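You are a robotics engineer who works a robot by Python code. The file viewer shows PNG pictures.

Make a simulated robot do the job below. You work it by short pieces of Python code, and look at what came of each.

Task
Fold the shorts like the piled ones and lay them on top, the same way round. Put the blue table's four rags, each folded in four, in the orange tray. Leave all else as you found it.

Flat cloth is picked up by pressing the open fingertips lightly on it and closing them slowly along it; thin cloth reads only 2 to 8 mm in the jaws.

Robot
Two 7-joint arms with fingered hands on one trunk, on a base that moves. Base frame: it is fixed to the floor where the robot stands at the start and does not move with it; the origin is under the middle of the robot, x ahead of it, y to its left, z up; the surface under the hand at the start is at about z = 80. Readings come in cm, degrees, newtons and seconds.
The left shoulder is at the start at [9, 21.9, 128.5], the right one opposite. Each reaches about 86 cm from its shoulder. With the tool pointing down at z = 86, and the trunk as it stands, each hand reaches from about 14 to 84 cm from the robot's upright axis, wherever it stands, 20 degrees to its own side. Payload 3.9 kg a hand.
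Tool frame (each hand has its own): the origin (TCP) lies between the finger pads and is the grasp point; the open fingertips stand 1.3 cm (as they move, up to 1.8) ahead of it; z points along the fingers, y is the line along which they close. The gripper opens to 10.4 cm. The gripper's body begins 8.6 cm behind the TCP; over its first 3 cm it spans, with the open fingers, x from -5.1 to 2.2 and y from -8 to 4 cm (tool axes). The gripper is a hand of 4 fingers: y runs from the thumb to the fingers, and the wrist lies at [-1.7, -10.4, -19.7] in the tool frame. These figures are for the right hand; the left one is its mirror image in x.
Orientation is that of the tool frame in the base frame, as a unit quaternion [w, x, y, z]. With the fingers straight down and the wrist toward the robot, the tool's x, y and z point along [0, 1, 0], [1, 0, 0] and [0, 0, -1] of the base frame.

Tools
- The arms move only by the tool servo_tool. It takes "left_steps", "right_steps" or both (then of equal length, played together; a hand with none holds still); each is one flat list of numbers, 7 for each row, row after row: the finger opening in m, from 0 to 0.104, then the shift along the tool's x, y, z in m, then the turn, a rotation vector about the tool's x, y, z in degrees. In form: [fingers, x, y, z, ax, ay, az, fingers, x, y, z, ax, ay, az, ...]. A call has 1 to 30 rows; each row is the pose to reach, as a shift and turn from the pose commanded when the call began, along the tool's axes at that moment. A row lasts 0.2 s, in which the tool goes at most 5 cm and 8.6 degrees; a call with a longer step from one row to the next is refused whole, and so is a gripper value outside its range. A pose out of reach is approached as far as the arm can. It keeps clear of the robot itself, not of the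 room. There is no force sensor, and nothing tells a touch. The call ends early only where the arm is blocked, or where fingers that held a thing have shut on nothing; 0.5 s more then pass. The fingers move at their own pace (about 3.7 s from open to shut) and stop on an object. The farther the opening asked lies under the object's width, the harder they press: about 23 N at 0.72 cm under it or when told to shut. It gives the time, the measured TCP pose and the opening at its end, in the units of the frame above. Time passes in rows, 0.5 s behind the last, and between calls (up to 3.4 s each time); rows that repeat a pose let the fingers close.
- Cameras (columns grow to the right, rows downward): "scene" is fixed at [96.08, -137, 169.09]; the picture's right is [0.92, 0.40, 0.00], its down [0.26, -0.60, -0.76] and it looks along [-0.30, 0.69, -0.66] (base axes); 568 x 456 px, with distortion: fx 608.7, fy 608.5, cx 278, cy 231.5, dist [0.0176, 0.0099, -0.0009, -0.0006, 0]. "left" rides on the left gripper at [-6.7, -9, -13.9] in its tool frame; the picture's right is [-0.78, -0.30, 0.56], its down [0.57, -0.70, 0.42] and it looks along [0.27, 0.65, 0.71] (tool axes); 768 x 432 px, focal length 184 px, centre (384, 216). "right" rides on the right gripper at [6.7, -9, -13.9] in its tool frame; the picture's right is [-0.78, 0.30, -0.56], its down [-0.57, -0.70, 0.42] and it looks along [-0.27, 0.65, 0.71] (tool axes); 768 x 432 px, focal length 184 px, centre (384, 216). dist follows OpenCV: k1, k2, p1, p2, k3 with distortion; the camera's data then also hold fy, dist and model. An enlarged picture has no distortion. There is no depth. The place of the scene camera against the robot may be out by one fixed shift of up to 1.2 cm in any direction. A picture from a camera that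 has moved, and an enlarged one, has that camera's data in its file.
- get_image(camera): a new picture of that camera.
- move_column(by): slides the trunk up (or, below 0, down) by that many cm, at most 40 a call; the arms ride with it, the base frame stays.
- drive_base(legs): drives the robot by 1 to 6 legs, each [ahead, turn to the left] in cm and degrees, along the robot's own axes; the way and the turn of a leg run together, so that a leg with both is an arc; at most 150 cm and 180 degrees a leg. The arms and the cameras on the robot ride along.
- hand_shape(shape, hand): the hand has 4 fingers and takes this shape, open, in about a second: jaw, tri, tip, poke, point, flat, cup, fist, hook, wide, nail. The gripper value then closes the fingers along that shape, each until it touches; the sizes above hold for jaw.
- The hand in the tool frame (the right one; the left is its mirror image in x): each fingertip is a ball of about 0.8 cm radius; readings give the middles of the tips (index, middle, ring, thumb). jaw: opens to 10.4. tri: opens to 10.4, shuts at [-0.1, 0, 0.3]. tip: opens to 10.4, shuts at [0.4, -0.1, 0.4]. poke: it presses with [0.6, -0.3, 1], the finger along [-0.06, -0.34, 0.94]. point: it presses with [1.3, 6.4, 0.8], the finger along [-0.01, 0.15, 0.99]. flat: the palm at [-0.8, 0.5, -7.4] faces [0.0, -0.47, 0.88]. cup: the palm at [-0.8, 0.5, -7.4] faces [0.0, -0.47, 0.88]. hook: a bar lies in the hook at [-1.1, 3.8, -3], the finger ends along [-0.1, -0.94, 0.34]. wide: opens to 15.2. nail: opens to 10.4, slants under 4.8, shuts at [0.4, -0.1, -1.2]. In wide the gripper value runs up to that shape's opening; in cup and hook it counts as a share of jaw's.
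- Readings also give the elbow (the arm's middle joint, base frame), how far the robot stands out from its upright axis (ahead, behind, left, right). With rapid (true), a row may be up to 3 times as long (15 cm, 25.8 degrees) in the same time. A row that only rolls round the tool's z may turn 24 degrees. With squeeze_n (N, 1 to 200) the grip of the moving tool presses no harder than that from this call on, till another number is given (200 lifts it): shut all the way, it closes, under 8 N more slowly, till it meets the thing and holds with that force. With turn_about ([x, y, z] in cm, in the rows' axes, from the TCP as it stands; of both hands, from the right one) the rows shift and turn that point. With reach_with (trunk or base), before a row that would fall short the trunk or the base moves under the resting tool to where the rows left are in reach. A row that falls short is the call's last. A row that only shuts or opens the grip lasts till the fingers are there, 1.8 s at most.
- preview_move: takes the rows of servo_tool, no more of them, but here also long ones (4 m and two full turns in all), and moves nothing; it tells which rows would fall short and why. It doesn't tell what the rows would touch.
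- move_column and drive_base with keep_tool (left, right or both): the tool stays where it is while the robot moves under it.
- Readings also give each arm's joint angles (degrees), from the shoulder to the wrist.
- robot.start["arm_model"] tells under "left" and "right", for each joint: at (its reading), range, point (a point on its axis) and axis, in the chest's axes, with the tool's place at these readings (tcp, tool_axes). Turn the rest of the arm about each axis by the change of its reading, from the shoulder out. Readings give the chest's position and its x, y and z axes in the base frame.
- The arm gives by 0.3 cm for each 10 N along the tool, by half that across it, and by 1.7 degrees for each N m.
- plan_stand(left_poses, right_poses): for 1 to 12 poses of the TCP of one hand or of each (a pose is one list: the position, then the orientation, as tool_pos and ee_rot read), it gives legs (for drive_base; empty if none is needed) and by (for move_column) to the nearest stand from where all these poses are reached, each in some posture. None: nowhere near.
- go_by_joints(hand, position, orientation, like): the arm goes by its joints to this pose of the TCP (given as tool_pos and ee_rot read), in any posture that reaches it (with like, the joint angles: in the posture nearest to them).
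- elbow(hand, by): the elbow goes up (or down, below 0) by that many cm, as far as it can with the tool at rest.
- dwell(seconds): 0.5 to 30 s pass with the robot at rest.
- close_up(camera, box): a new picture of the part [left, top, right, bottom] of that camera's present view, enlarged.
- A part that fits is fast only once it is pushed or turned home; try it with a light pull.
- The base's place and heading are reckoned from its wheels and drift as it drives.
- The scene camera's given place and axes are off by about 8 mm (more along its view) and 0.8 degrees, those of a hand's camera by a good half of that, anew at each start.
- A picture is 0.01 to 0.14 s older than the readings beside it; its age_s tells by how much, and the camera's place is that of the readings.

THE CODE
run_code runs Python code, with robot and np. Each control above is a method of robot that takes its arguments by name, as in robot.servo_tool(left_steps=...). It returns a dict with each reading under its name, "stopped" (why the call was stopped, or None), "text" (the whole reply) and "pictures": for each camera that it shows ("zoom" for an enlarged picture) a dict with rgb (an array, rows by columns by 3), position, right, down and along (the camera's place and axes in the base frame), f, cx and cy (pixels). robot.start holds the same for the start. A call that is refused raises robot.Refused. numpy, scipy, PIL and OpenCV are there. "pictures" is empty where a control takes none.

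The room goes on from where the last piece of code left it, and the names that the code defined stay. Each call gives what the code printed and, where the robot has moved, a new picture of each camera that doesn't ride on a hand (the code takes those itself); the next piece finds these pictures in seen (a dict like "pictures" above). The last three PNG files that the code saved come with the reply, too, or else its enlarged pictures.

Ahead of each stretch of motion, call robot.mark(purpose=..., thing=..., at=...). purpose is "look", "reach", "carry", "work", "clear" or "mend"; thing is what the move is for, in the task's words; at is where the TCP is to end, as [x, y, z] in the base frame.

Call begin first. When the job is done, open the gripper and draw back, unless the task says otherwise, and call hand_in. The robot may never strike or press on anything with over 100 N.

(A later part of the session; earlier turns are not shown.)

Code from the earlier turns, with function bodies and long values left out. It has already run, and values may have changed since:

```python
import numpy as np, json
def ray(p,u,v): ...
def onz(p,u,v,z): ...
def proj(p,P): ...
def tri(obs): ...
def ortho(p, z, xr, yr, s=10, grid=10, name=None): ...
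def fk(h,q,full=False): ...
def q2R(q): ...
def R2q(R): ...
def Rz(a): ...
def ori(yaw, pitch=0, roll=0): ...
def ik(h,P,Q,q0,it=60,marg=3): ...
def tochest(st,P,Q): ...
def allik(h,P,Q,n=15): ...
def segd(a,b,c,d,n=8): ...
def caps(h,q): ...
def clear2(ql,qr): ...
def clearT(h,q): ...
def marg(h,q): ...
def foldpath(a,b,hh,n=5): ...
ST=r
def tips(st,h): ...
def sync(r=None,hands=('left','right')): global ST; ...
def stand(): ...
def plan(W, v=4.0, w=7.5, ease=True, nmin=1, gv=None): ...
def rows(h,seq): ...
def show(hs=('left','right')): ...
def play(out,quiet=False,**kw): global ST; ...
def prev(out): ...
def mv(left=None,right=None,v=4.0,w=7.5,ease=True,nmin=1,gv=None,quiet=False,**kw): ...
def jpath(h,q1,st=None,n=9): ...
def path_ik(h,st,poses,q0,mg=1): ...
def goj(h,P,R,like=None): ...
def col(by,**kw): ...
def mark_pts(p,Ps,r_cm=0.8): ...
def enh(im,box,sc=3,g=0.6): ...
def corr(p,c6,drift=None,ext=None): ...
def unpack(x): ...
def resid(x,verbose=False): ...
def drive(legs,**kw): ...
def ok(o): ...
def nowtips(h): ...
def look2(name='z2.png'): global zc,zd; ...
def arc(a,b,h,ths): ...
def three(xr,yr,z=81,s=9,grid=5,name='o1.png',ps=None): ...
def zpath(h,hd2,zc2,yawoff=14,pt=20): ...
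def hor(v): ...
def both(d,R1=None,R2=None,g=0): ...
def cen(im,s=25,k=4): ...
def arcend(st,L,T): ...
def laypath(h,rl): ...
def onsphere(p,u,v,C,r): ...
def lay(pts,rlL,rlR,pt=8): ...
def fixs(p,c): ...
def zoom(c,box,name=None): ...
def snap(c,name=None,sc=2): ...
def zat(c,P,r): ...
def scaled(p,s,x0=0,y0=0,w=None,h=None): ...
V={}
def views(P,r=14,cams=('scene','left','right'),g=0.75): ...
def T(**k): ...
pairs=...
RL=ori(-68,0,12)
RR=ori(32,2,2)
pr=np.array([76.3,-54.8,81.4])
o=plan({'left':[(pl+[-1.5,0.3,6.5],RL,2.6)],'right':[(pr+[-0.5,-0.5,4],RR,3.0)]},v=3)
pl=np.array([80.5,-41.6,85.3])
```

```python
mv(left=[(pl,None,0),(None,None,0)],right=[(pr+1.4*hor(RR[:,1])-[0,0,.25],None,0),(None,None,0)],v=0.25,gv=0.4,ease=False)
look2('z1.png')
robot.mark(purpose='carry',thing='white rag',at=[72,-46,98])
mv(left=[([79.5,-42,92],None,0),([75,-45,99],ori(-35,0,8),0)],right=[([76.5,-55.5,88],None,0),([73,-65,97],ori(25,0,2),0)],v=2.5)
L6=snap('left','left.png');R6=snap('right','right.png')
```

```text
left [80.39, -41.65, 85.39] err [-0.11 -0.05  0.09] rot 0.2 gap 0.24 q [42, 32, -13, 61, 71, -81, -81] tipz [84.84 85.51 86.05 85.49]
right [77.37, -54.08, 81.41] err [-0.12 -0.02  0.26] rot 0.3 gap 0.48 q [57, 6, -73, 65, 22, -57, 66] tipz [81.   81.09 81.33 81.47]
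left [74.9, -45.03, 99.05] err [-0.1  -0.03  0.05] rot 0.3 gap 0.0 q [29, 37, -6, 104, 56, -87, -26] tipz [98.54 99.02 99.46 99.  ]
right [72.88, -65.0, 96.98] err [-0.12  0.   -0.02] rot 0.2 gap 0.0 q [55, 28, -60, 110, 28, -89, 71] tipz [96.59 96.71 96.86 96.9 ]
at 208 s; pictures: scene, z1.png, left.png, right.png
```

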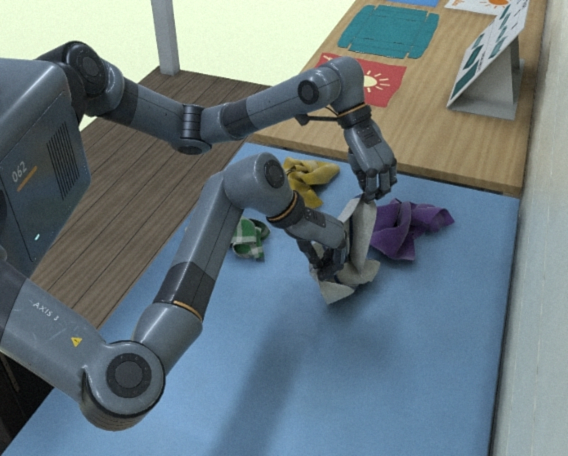

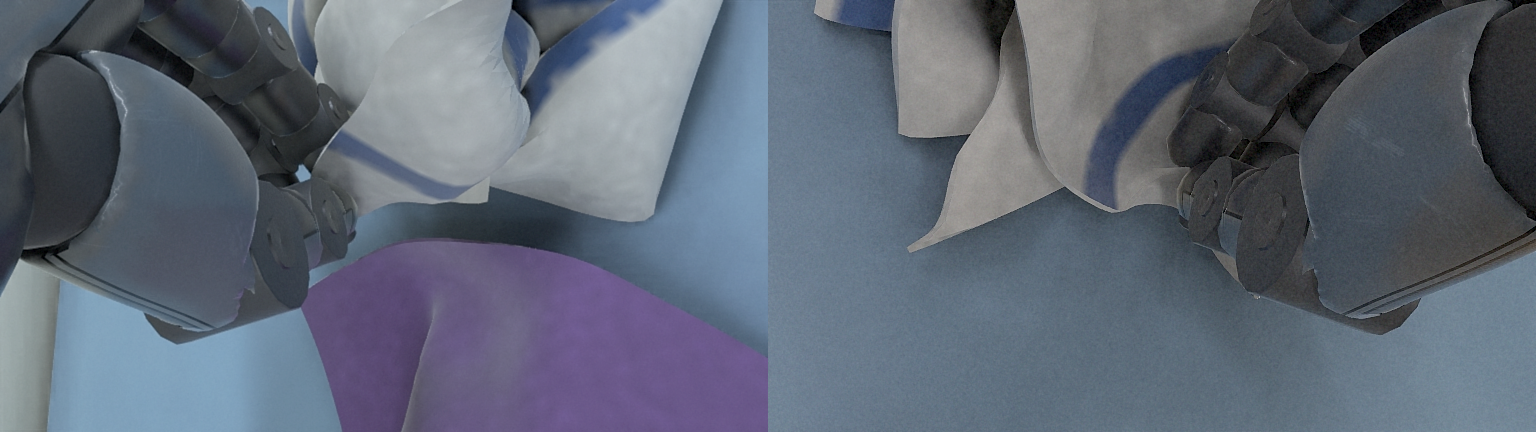

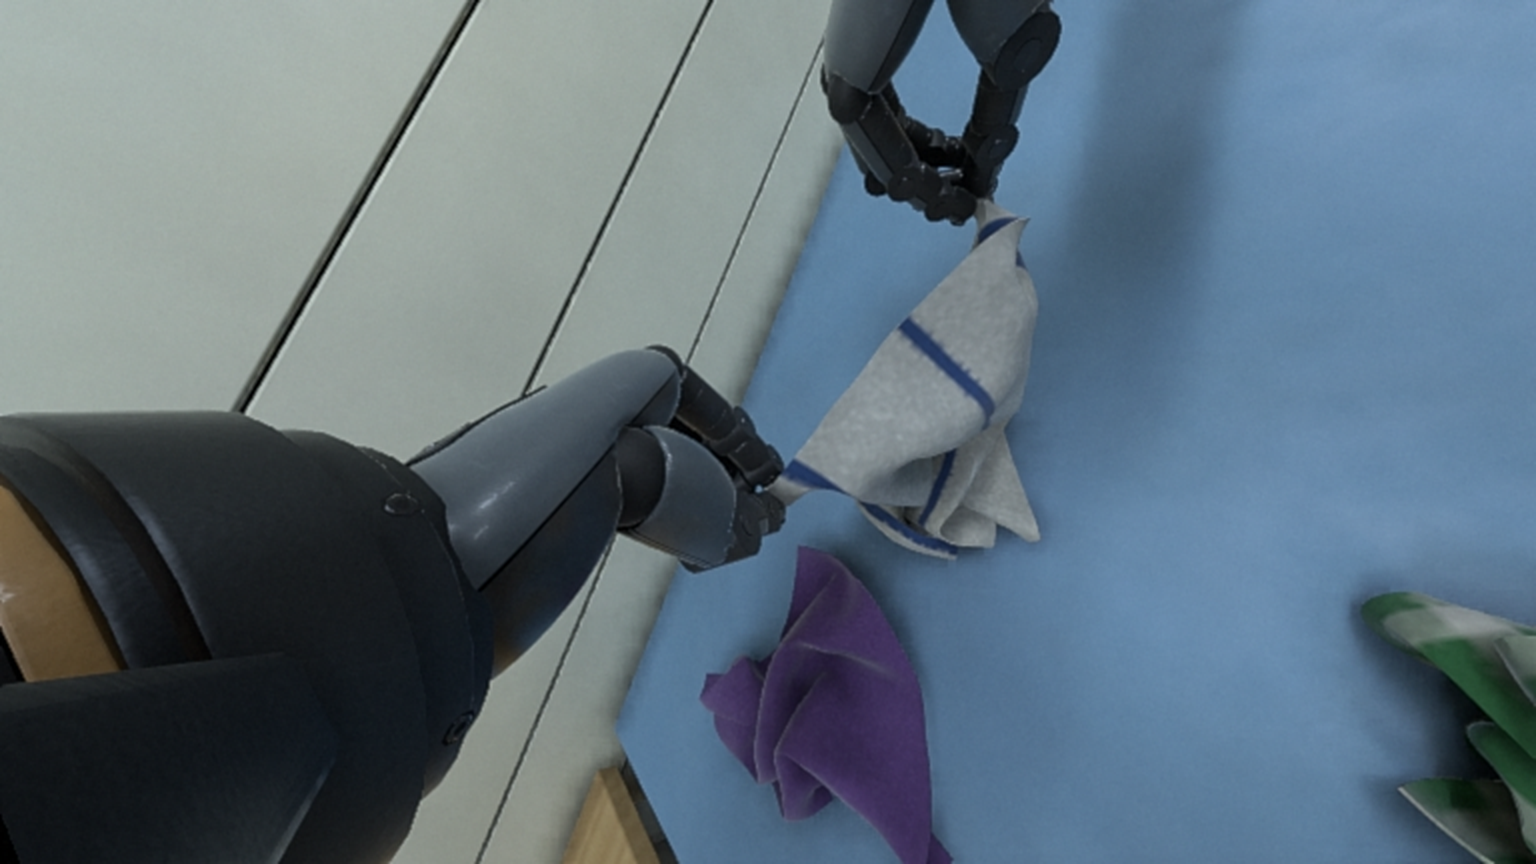

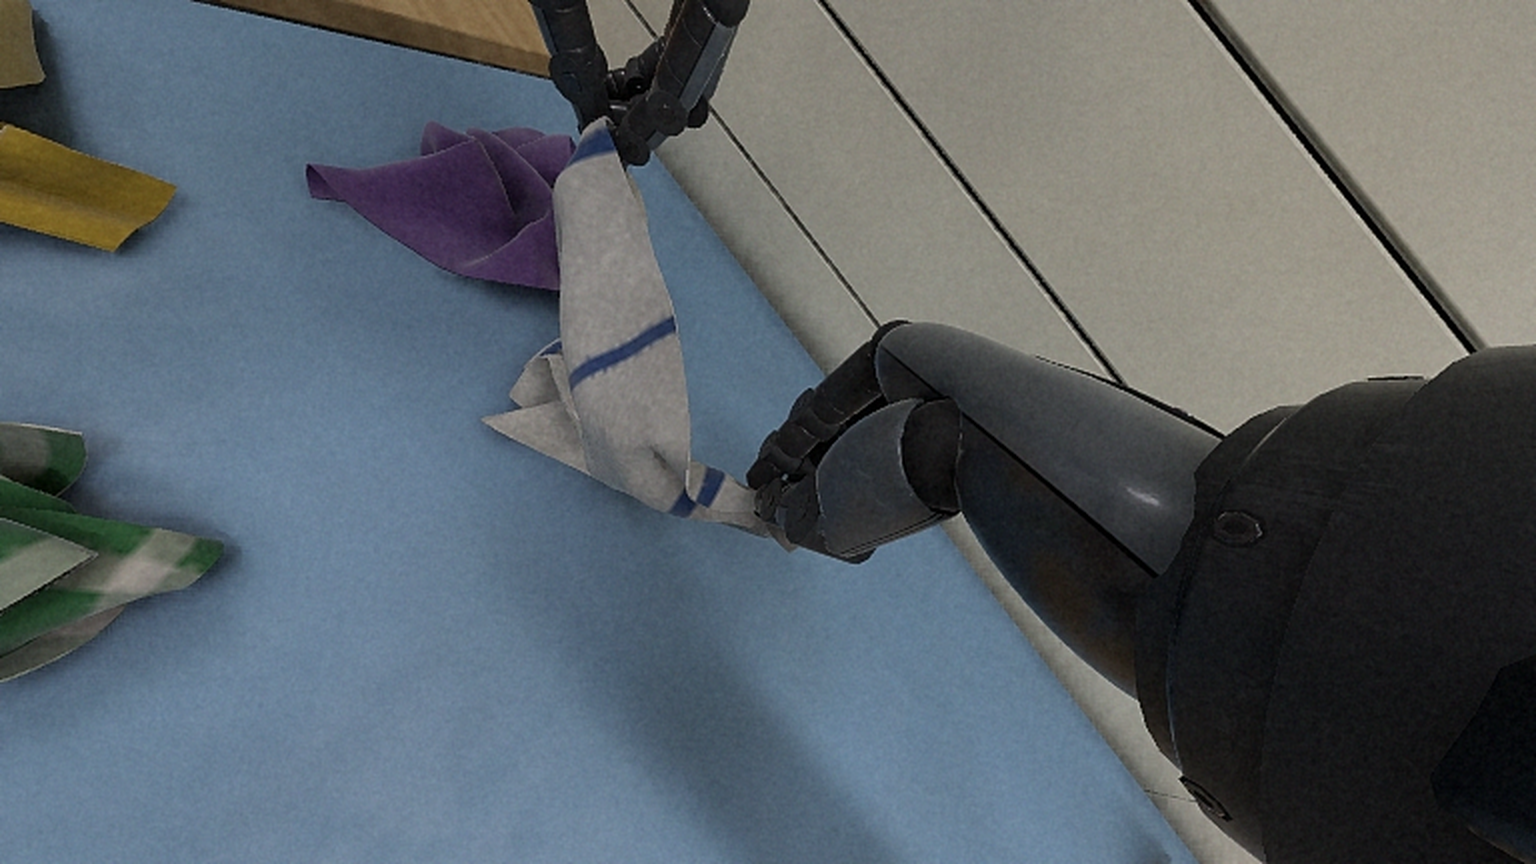

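```python
robot.mark(purpose='carry',thing='white rag',at=[76,-62,114])
o=plan({'left':[([75,-50,108],ori(-15,0,4),0),([75,-62,114],ori(0,0,0),0)],'right':[([75,-73,108],ori(15,0,2),0),([76,-86.5,114],ori(8,0,0),0)]},v=3)
if ok(o):
    play(o); L6=snap('left','left.png');R6=snap('right','right.png'); print(ST['left_elbow'],ST['right_elbow'])
```

```text
left [74.83, -62.17, 114.06] err [-0.17 -0.17  0.06] rot 0.4 gap 0.0 q [54, 39, -27, 118, 48, -103, 43] tipz [113.63 113.87 114.04 114.  ]
right [75.89, -86.49, 114.06] err [-0.11  0.01  0.06] rot 0.3 gap 0.0 q [58, 67, -36, 134, 61, -101, 76] tipz [113.65 113.82 114.03 113.98]
[43.8, -43.2, 110.9] [60.19, -121.39, 119.48]
at 211 s; pictures: scene, left.png, right.png
```

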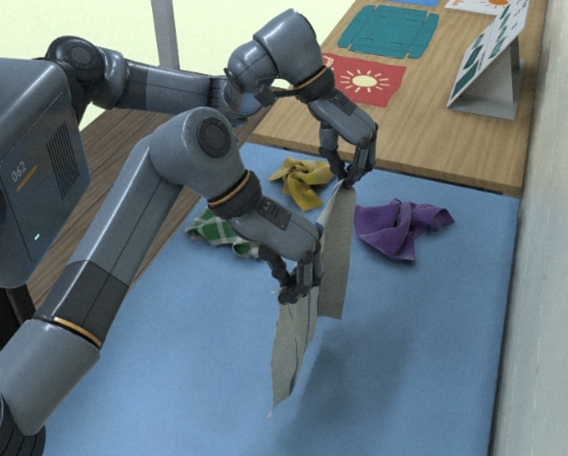

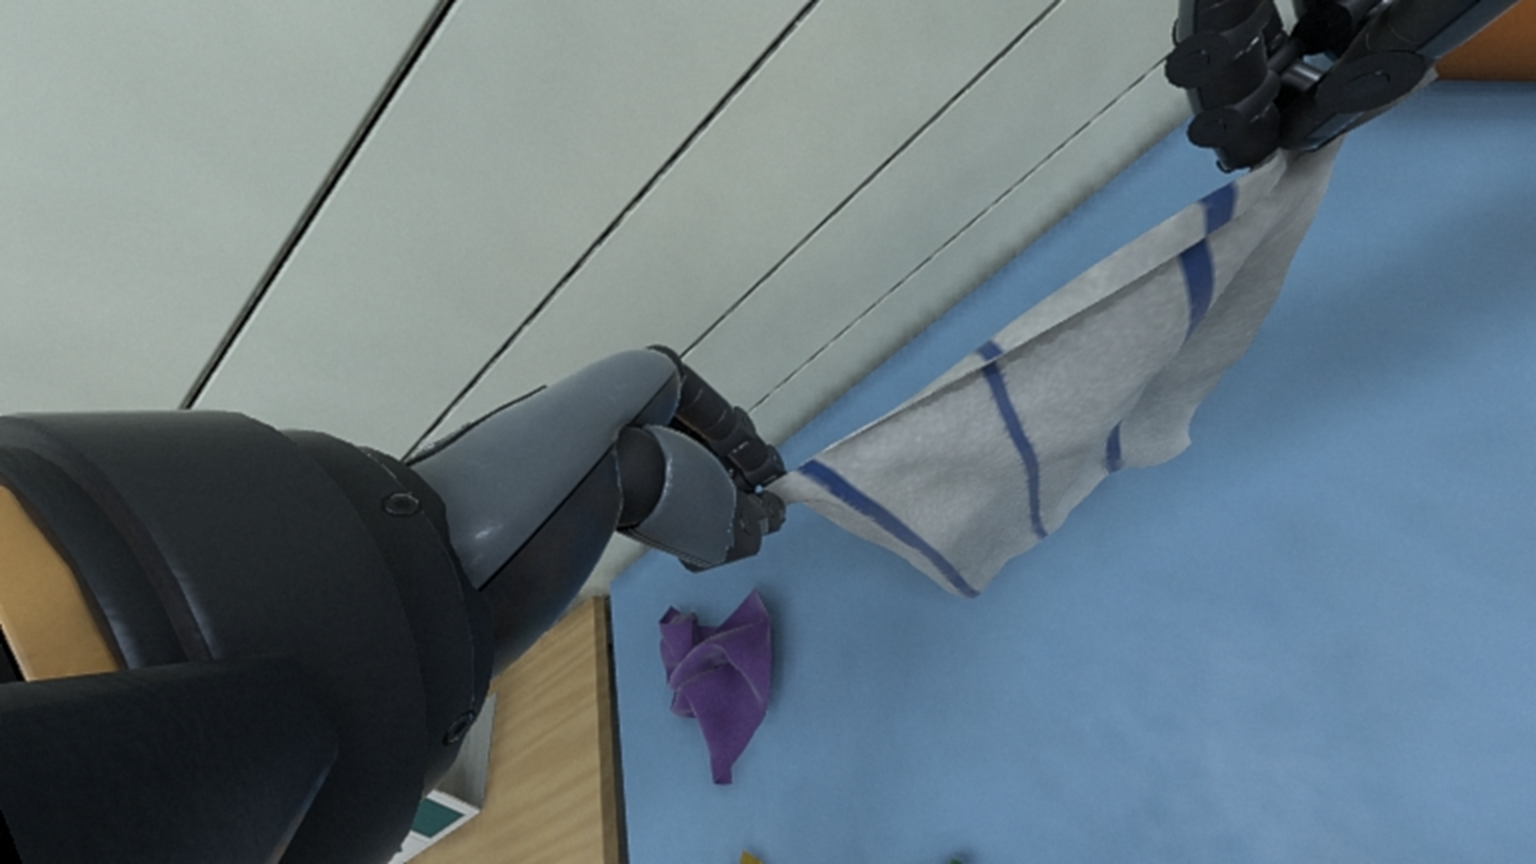

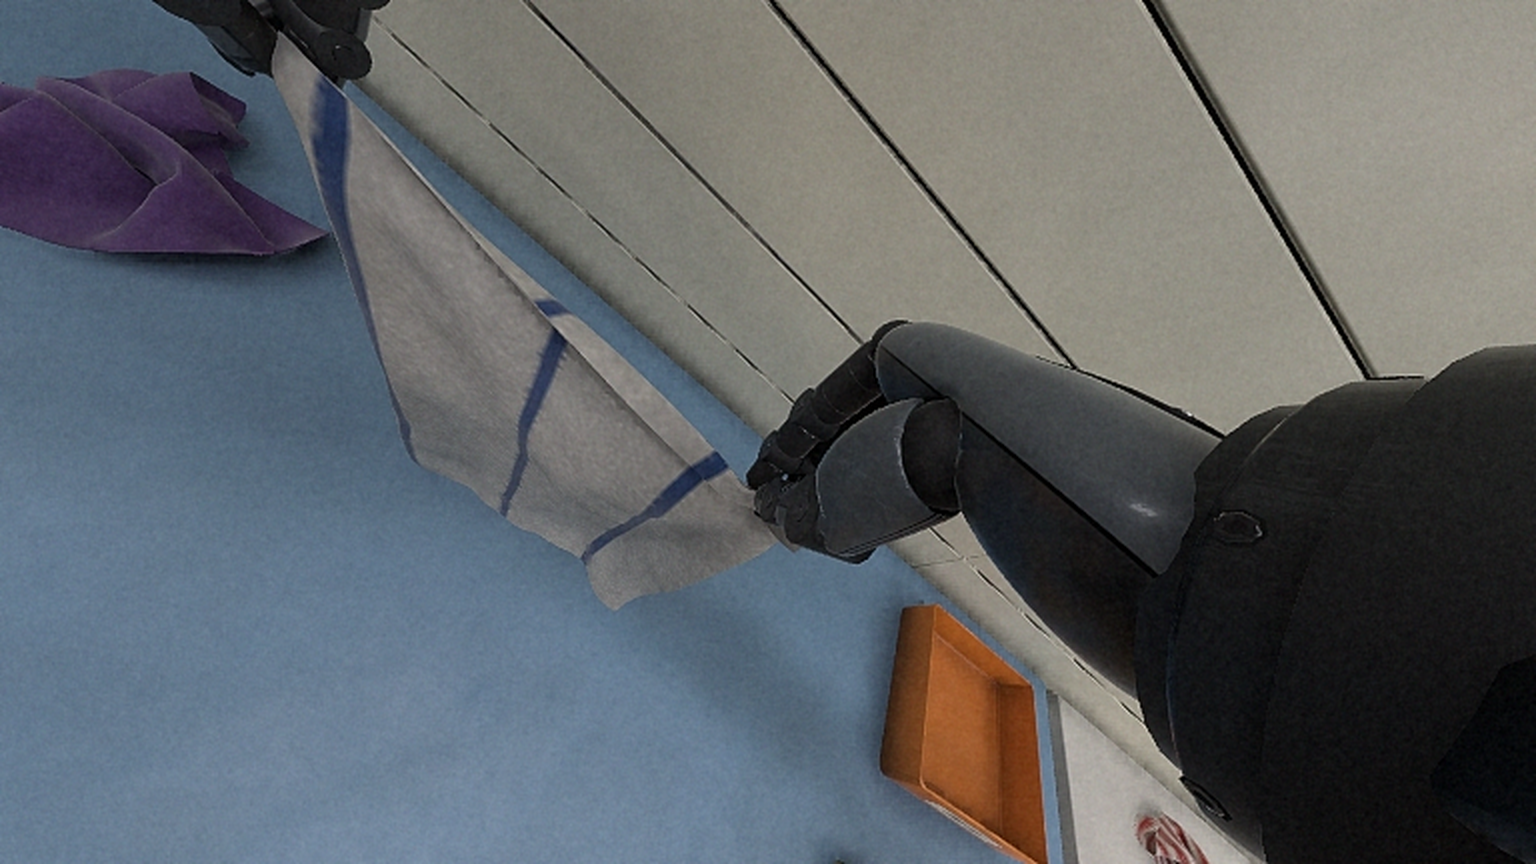

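```python
show()
S6=snap('scene','s.png');L6=snap('left','l.png');R6=snap('right','r.png')
```

```text
left [74.83, -62.17, 114.06] err [-0.17 -0.17  0.06] rot 0.4 gap 0.0 q [54, 39, -27, 118, 48, -103, 43] tipz [113.63 113.87 114.04 114.  ]
right [75.89, -86.49, 114.06] err [-0.11  0.01  0.06] rot 0.3 gap 0.0 q [58, 67, -36, 134, 61, -101, 76] tipz [113.65 113.82 114.03 113.98]
at 213 s; pictures: s.png, l.png, r.png
```

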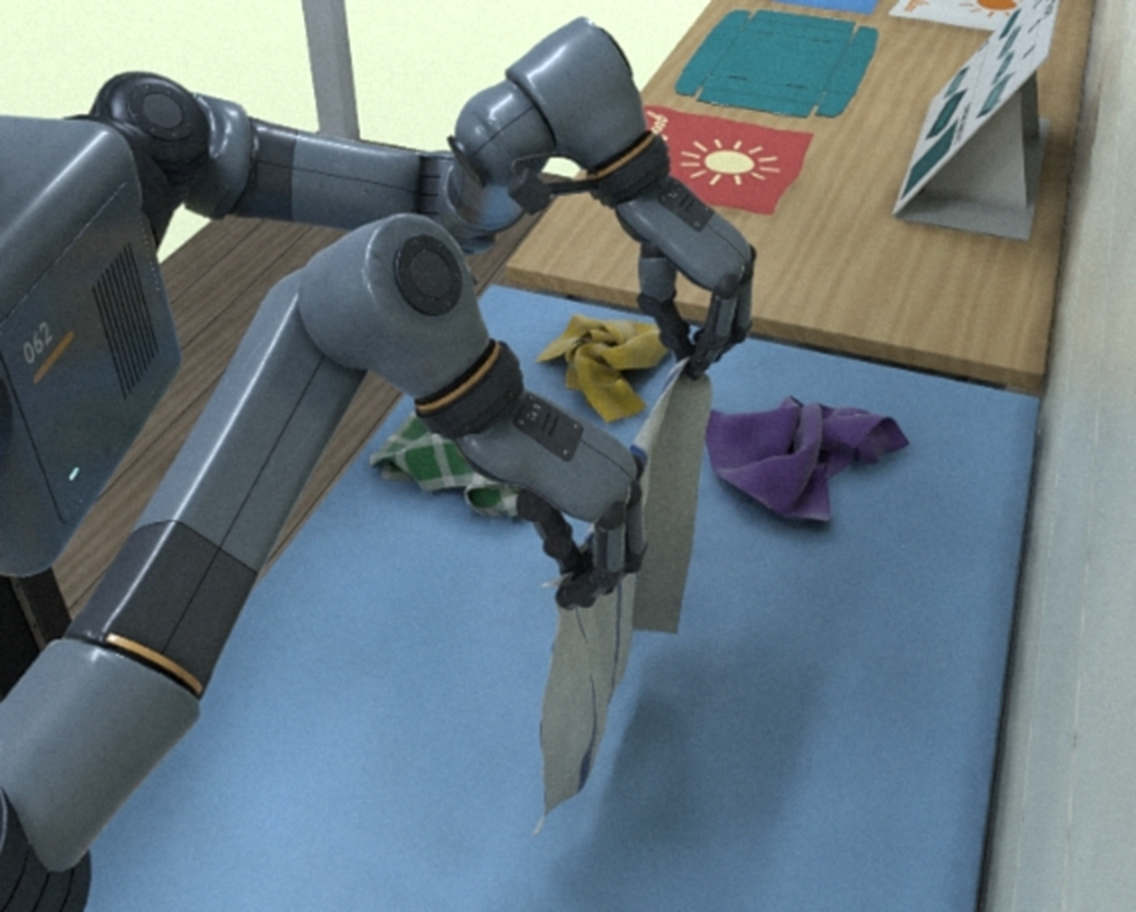

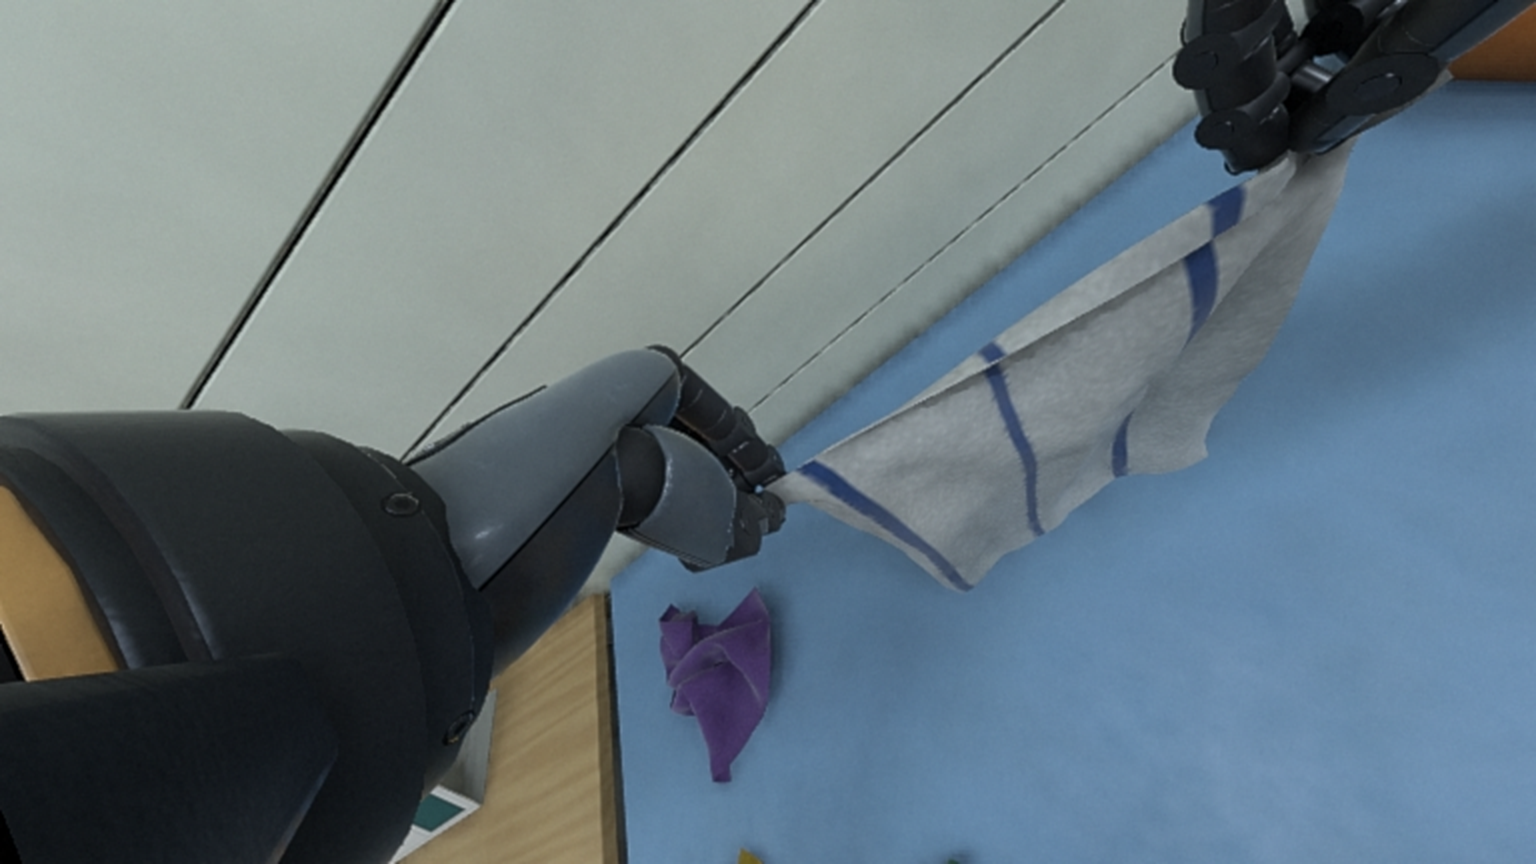

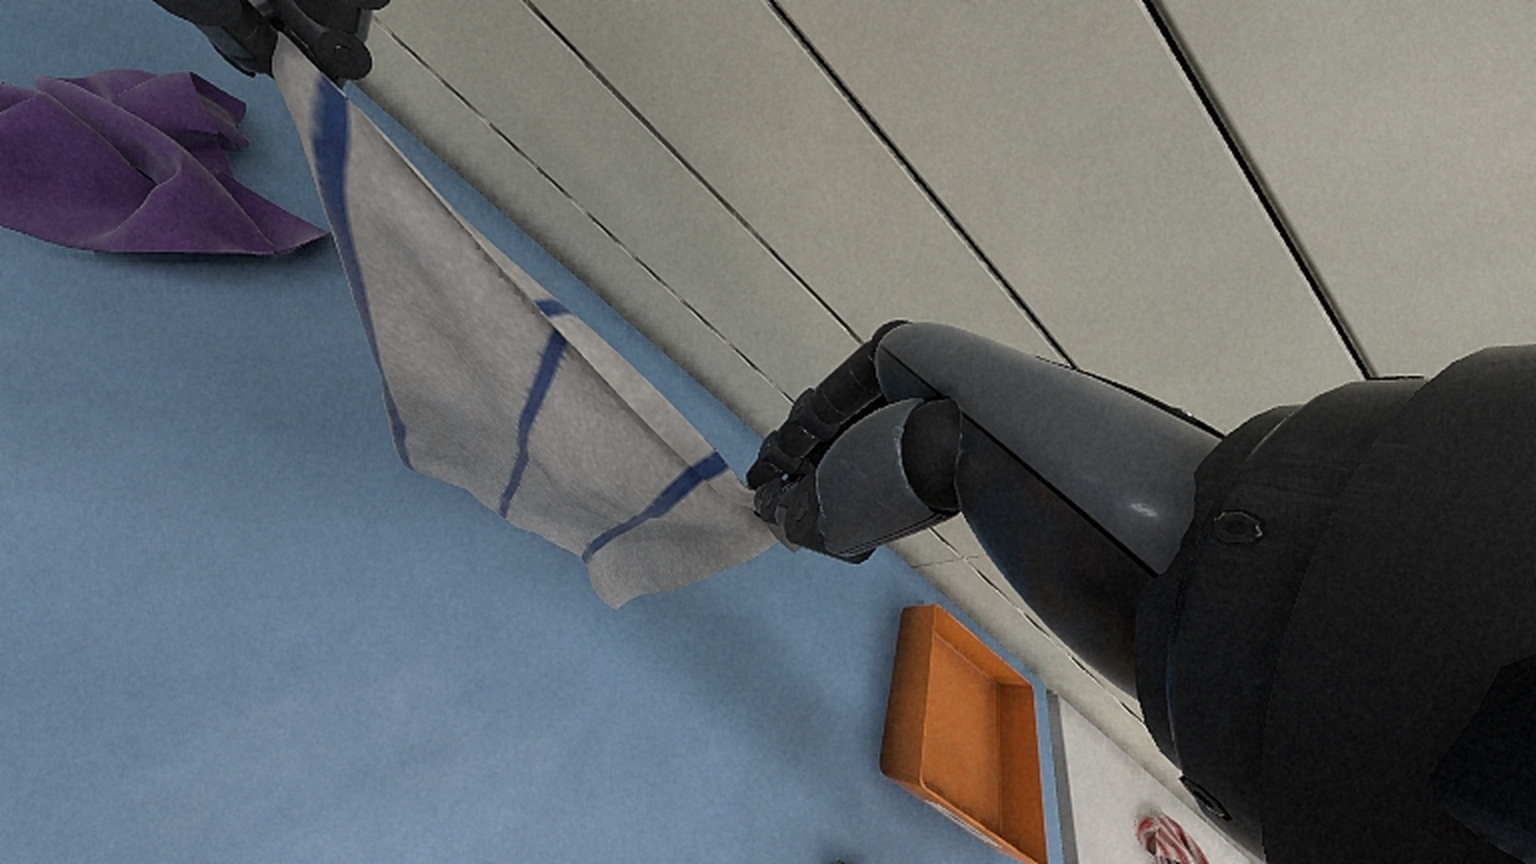

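```python
def pair(x,z,yc=-80,sep=24.5,pitch=0):
    return (x-0.5,yc+sep/2,z),(x+0.5,yc-sep/2,z)
W=[(85,112.5),(86,109.5),(78,103),(68,94),(58,88.5)]
o=plan({'left':[(pair(*w)[0],None,None) for w in W],'right':[(pair(*w)[1],None,None) for w in W]},v=[3,2.5,2.5,2.5,2.5])
print(ok(o),len(o['left']))
```

```text
right hand would fall short: row 19, 20, 21, 22 (row 19: the arm would meet the robot's body; short by 1.5 cm and 0.0 degrees; the last pose is in reach with the trunk moved by 5.0 cm; with reach_with the robot looks for a place from which the rows are in reach)
False 22
at 213 s; pictures: scene
```

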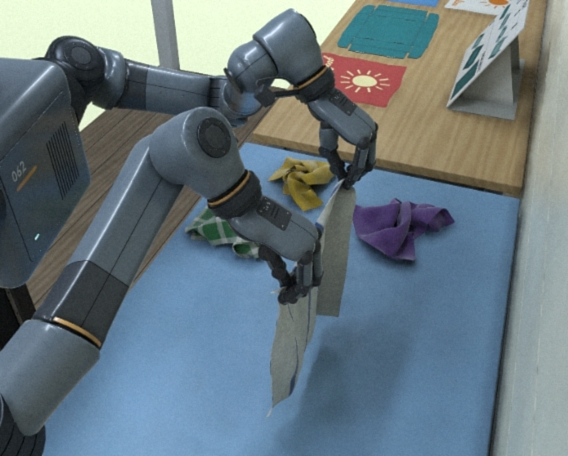

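```python
W=[(87,112.5),(90,109.5),(83,103),(73,94),(63,88.5)]
o=plan({'left':[(pair(*w)[0],None,None) for w in W],'right':[(pair(*w)[1],None,None) for w in W]},v=[3,2,2.5,2.5,2.5])
if ok(o):
    robot.mark(purpose='work',thing='white rag: lay it out flat',at=list(pair(*W[-1])[1]))
    play(o)
    S6=snap('scene','s.png');L6=snap('left','l.png');R6=snap('right','r.png')
```

```text
left [62.4, -67.79, 88.58] err [-0.1  -0.04  0.08] rot 0.2 gap 0.0 q [18, 46, -54, 136, 10, -81, 57] tipz [88.15 88.39 88.57 88.52]
right [63.38, -92.24, 88.6] err [-0.12  0.01  0.1 ] rot 0.2 gap 0.0 q [-19, 22, -34, 144, -16, -87, 40] tipz [88.19 88.37 88.59 88.52]
at 219 s; pictures: scene, s.png, l.png, r.png
```

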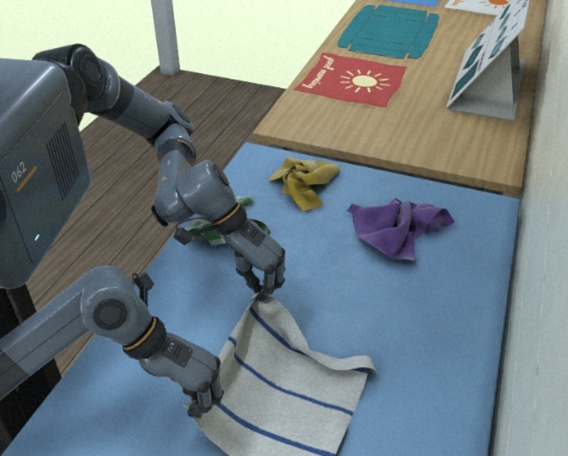

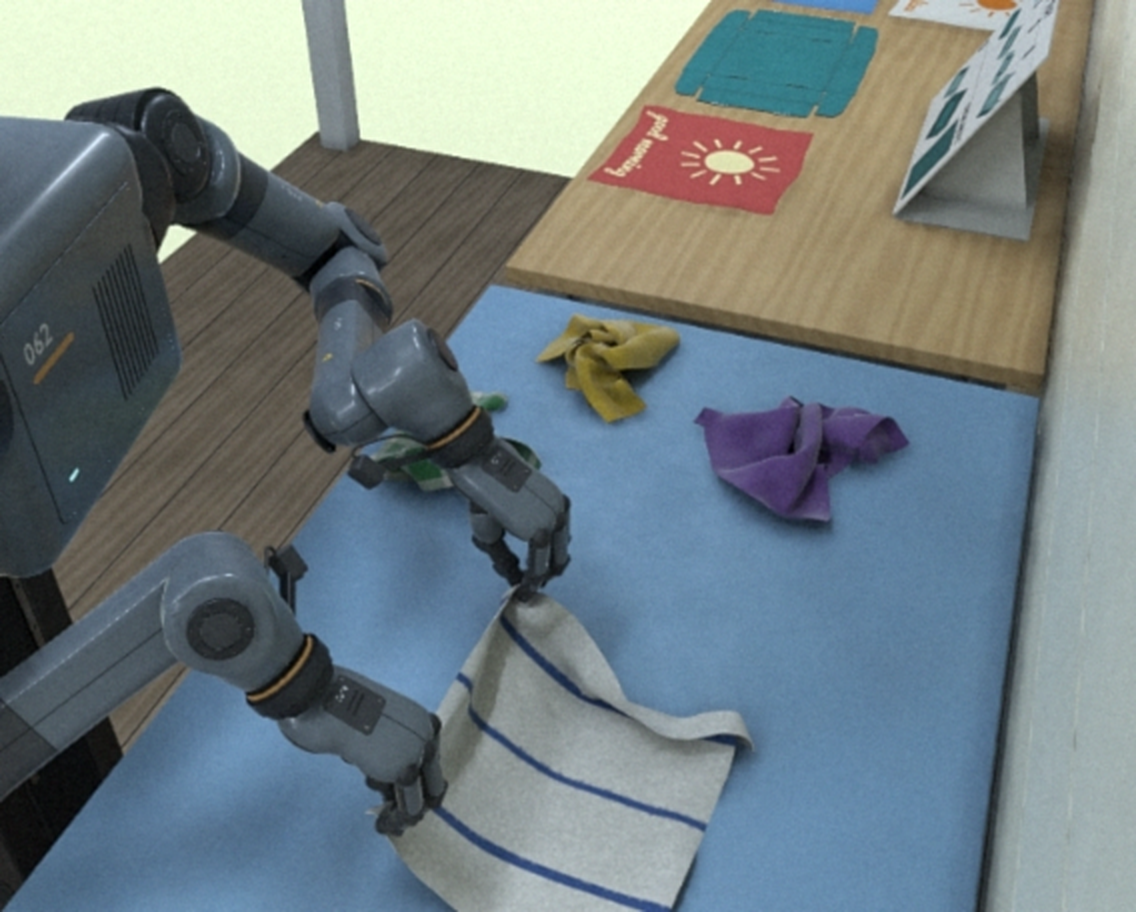

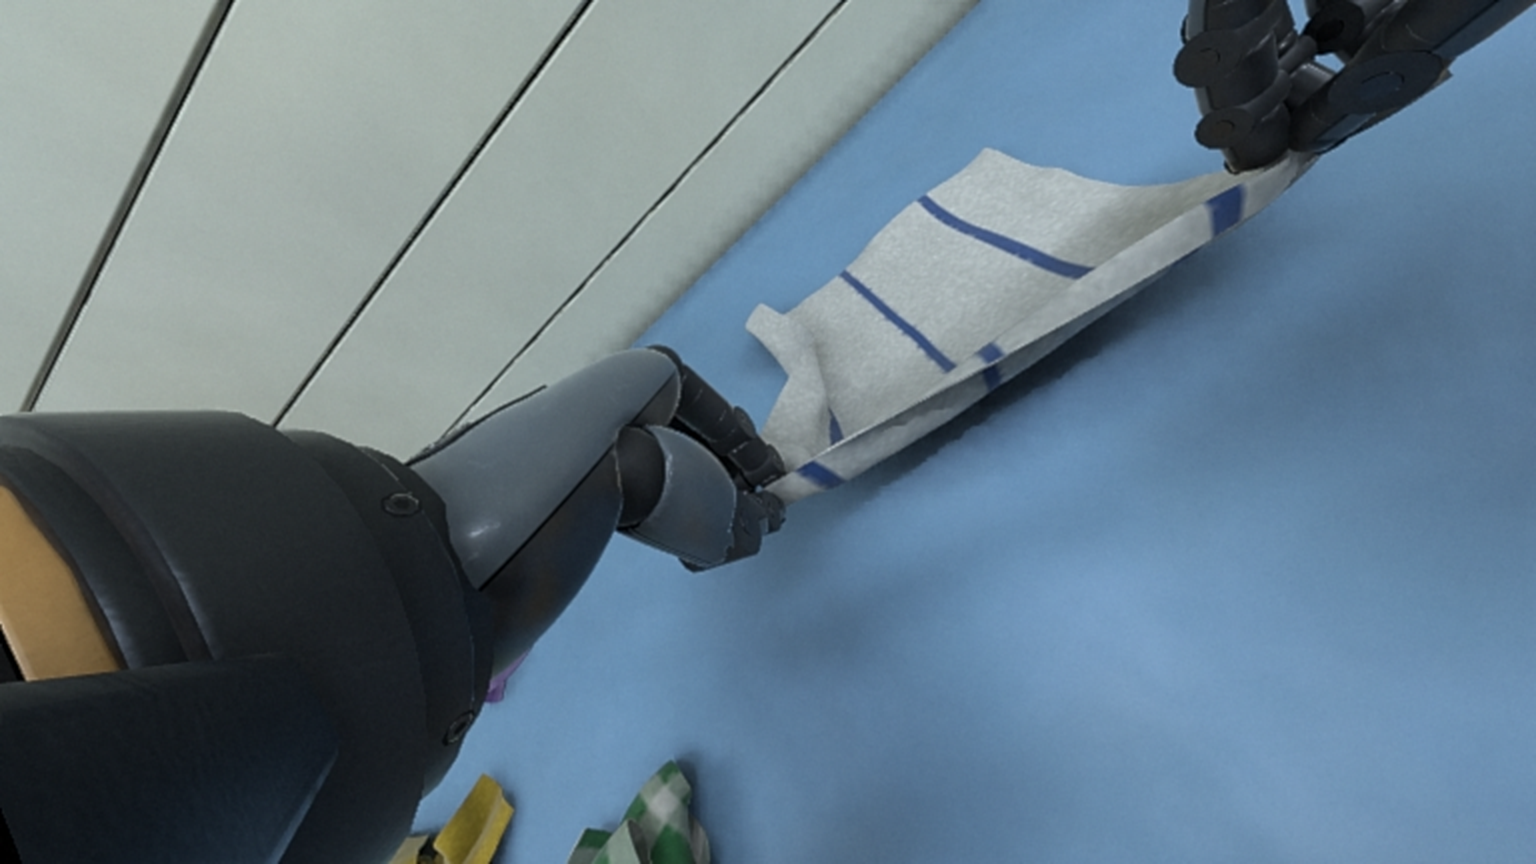

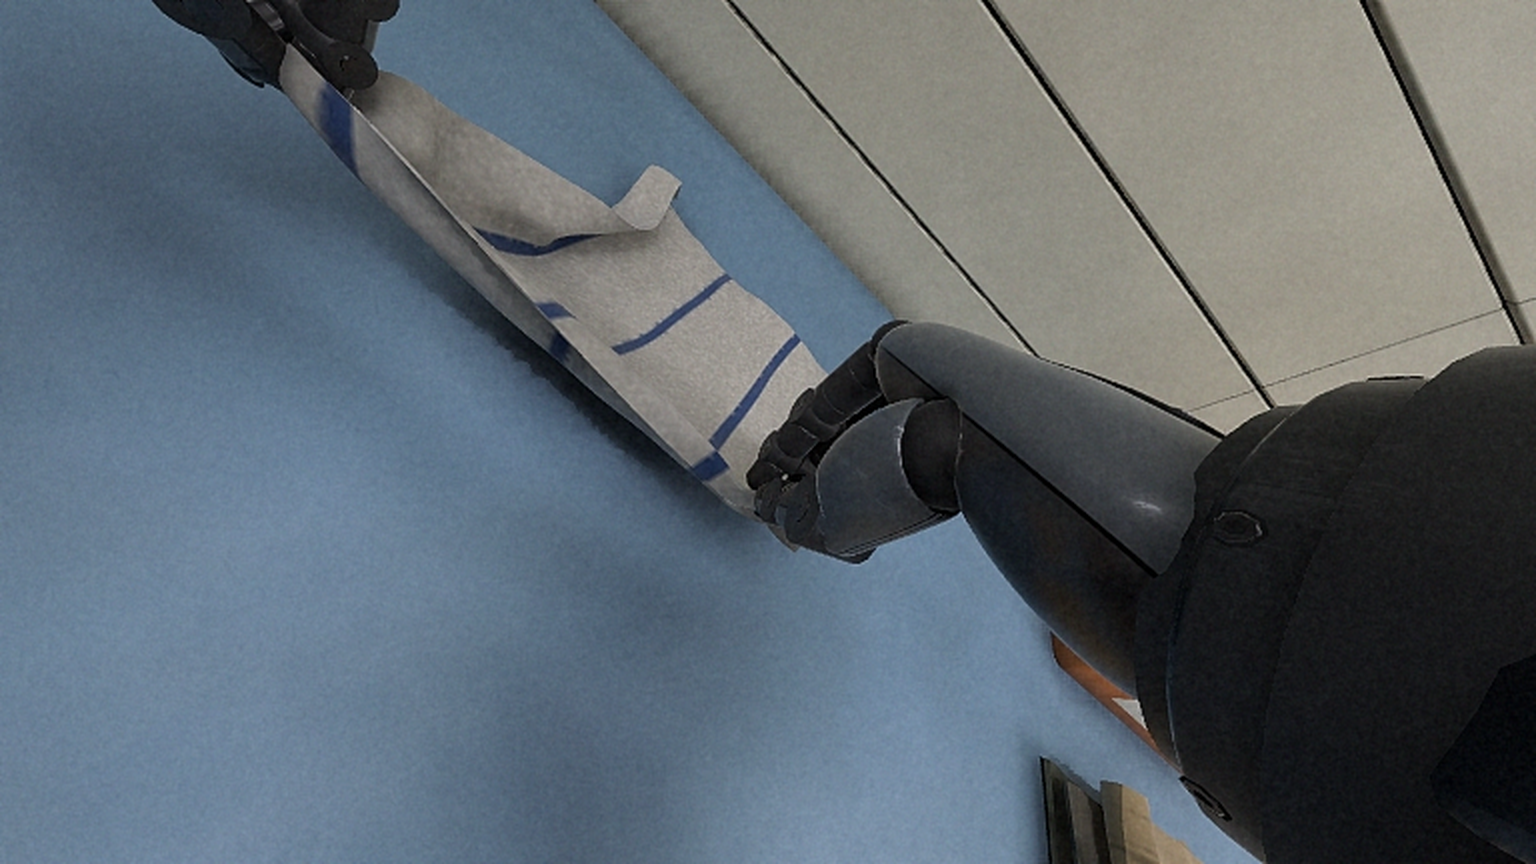

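```python
views((80,-70,82),r=14)
three((55,95),(-100,-58),z=80.4,s=11)
```

```text
at 219 s; pictures: vl.png, vr.png, o1.png
```

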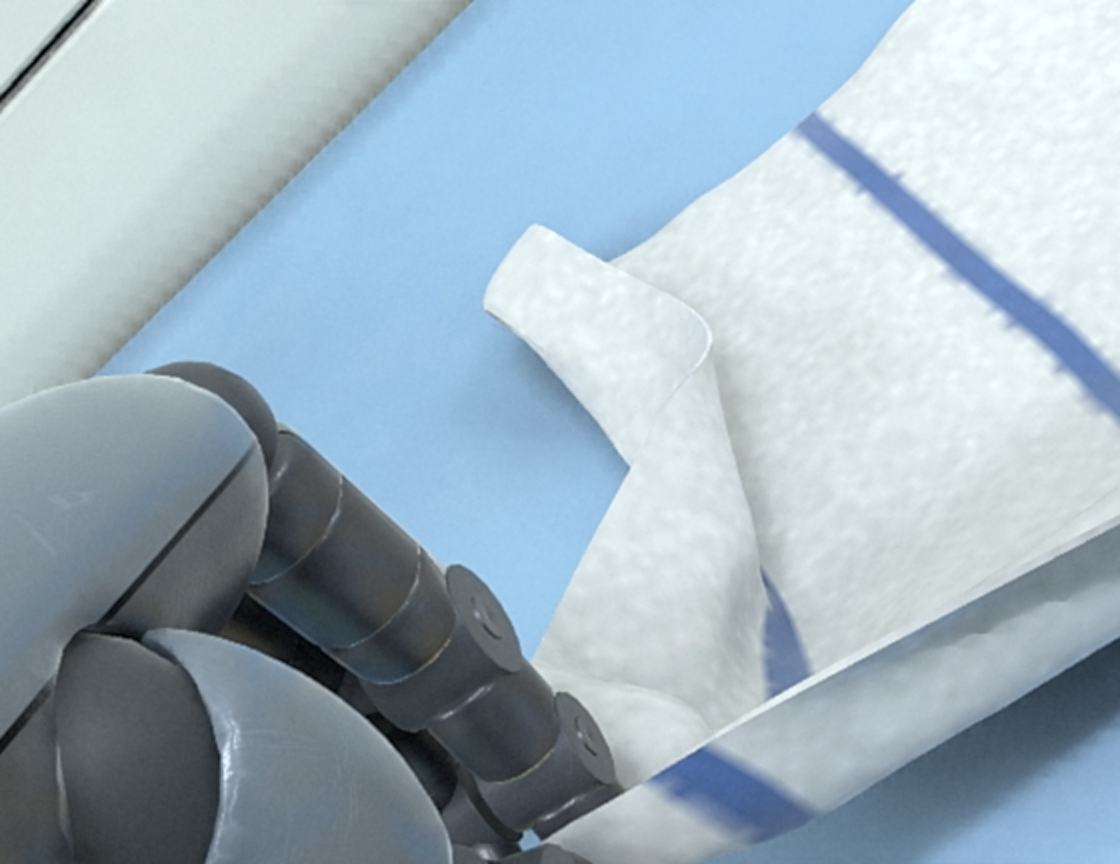

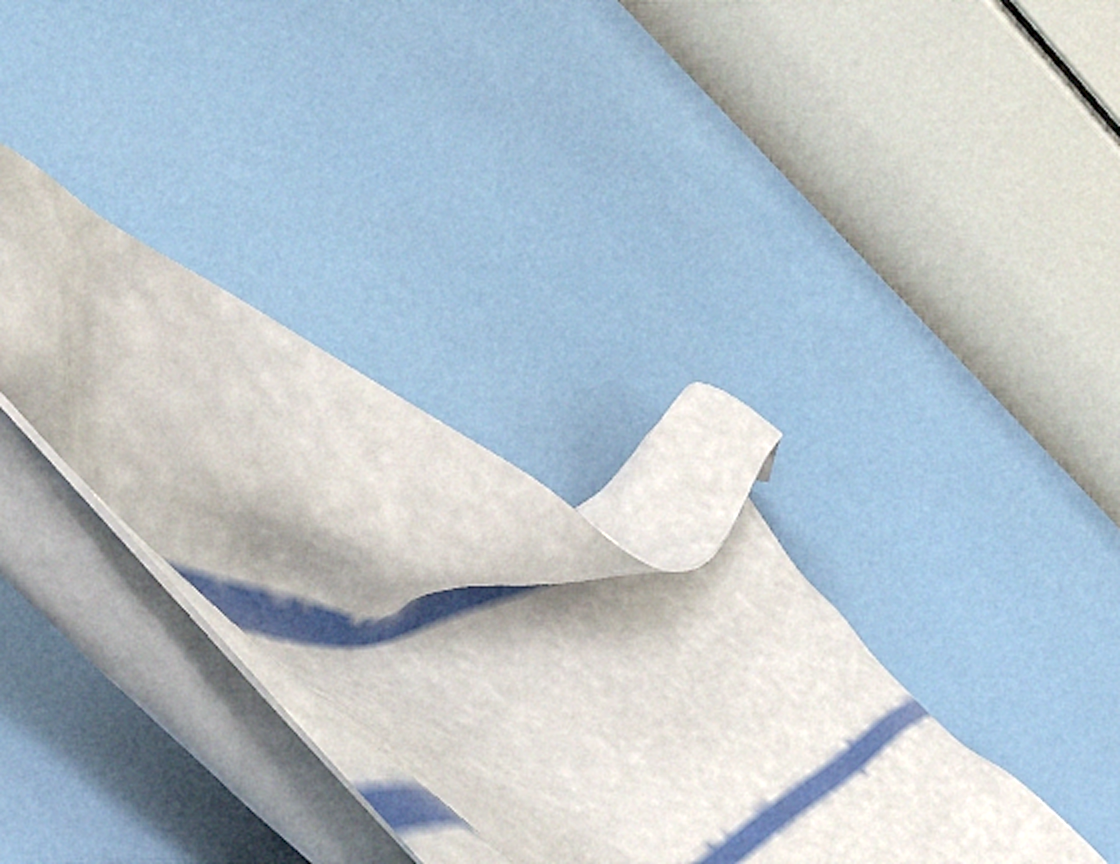

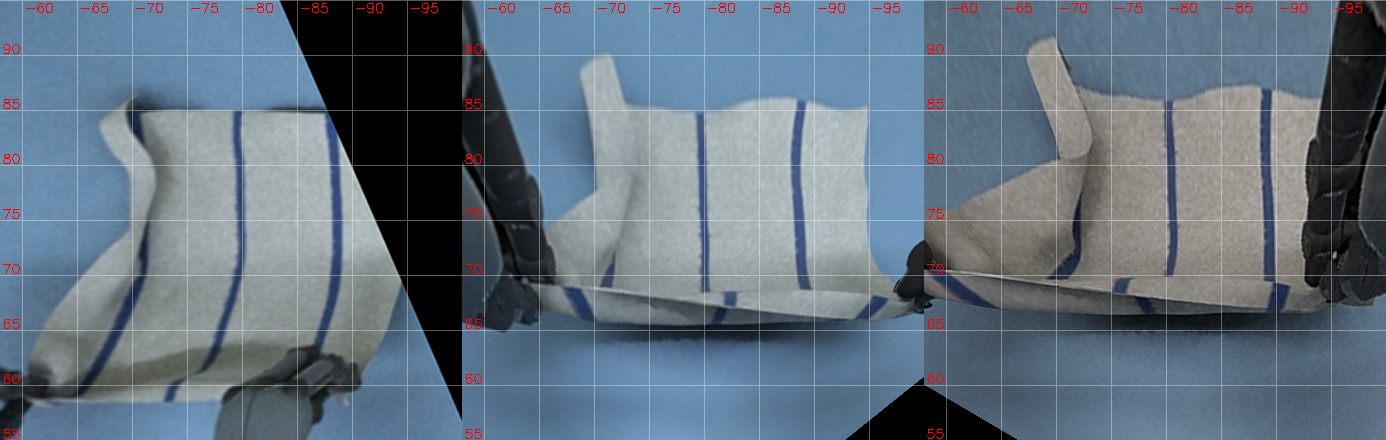

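View vs.png

```text
The path vs.png is not an absolute path, it should start with `/`. Maybe you meant /vs.png?
```

```python
import os; print(os.getcwd())
views((80,-70,82),r=12,cams=('scene',))
```

```text
/workdir/runs/start0
at 219 s; pictures: vs.png
```

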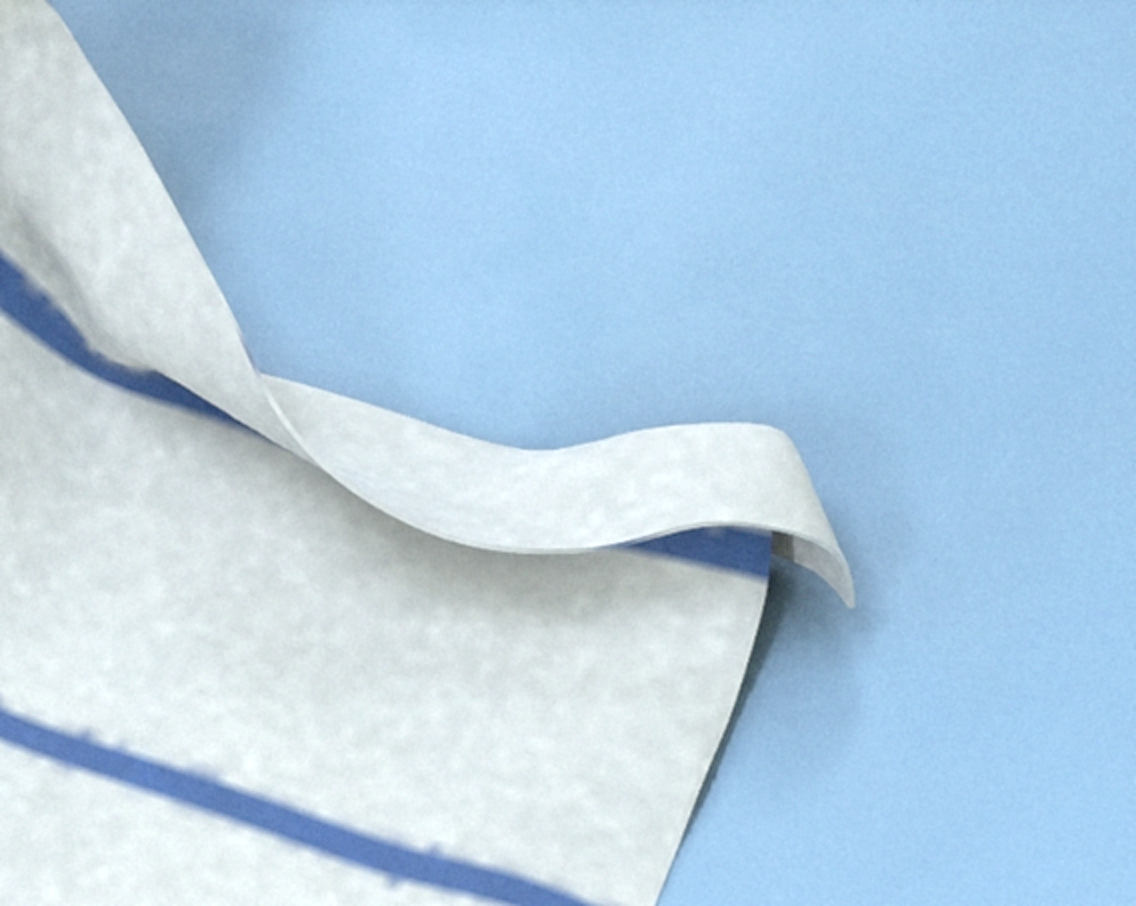

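```python
W=[(60.5,85.5),(58.5,83.2)]
o=plan({'left':[(np.add(pair(*w)[0],(0,0.4,0)),ori(0,-p),None) for w,p in zip(W,(9,16))],'right':[(pair(*w)[1],ori(8,-p),None) for w,p in zip(W,(9,16))]},v=2)
if ok(o):
    play(o)
    S6=snap('scene','s.png');L6=snap('left');R6=snap('right')
    three((50,95),(-100,-58),z=80.4,s=11)
```

```text
left [57.86, -67.5, 83.21] err [-0.14 -0.15  0.01] rot 0.3 gap 0.0 q [18, 45, -55, 132, 23, -87, 55] tipz [82.48 82.79 83.08 83.18]
right [58.83, -92.15, 83.23] err [-0.17  0.1   0.03] rot 0.3 gap 0.0 q [-20, 19, -34, 139, -8, -96, 39] tipz [82.61 82.65 83.14 83.33]
at 220 s; pictures: scene, s.png, o1.png
```

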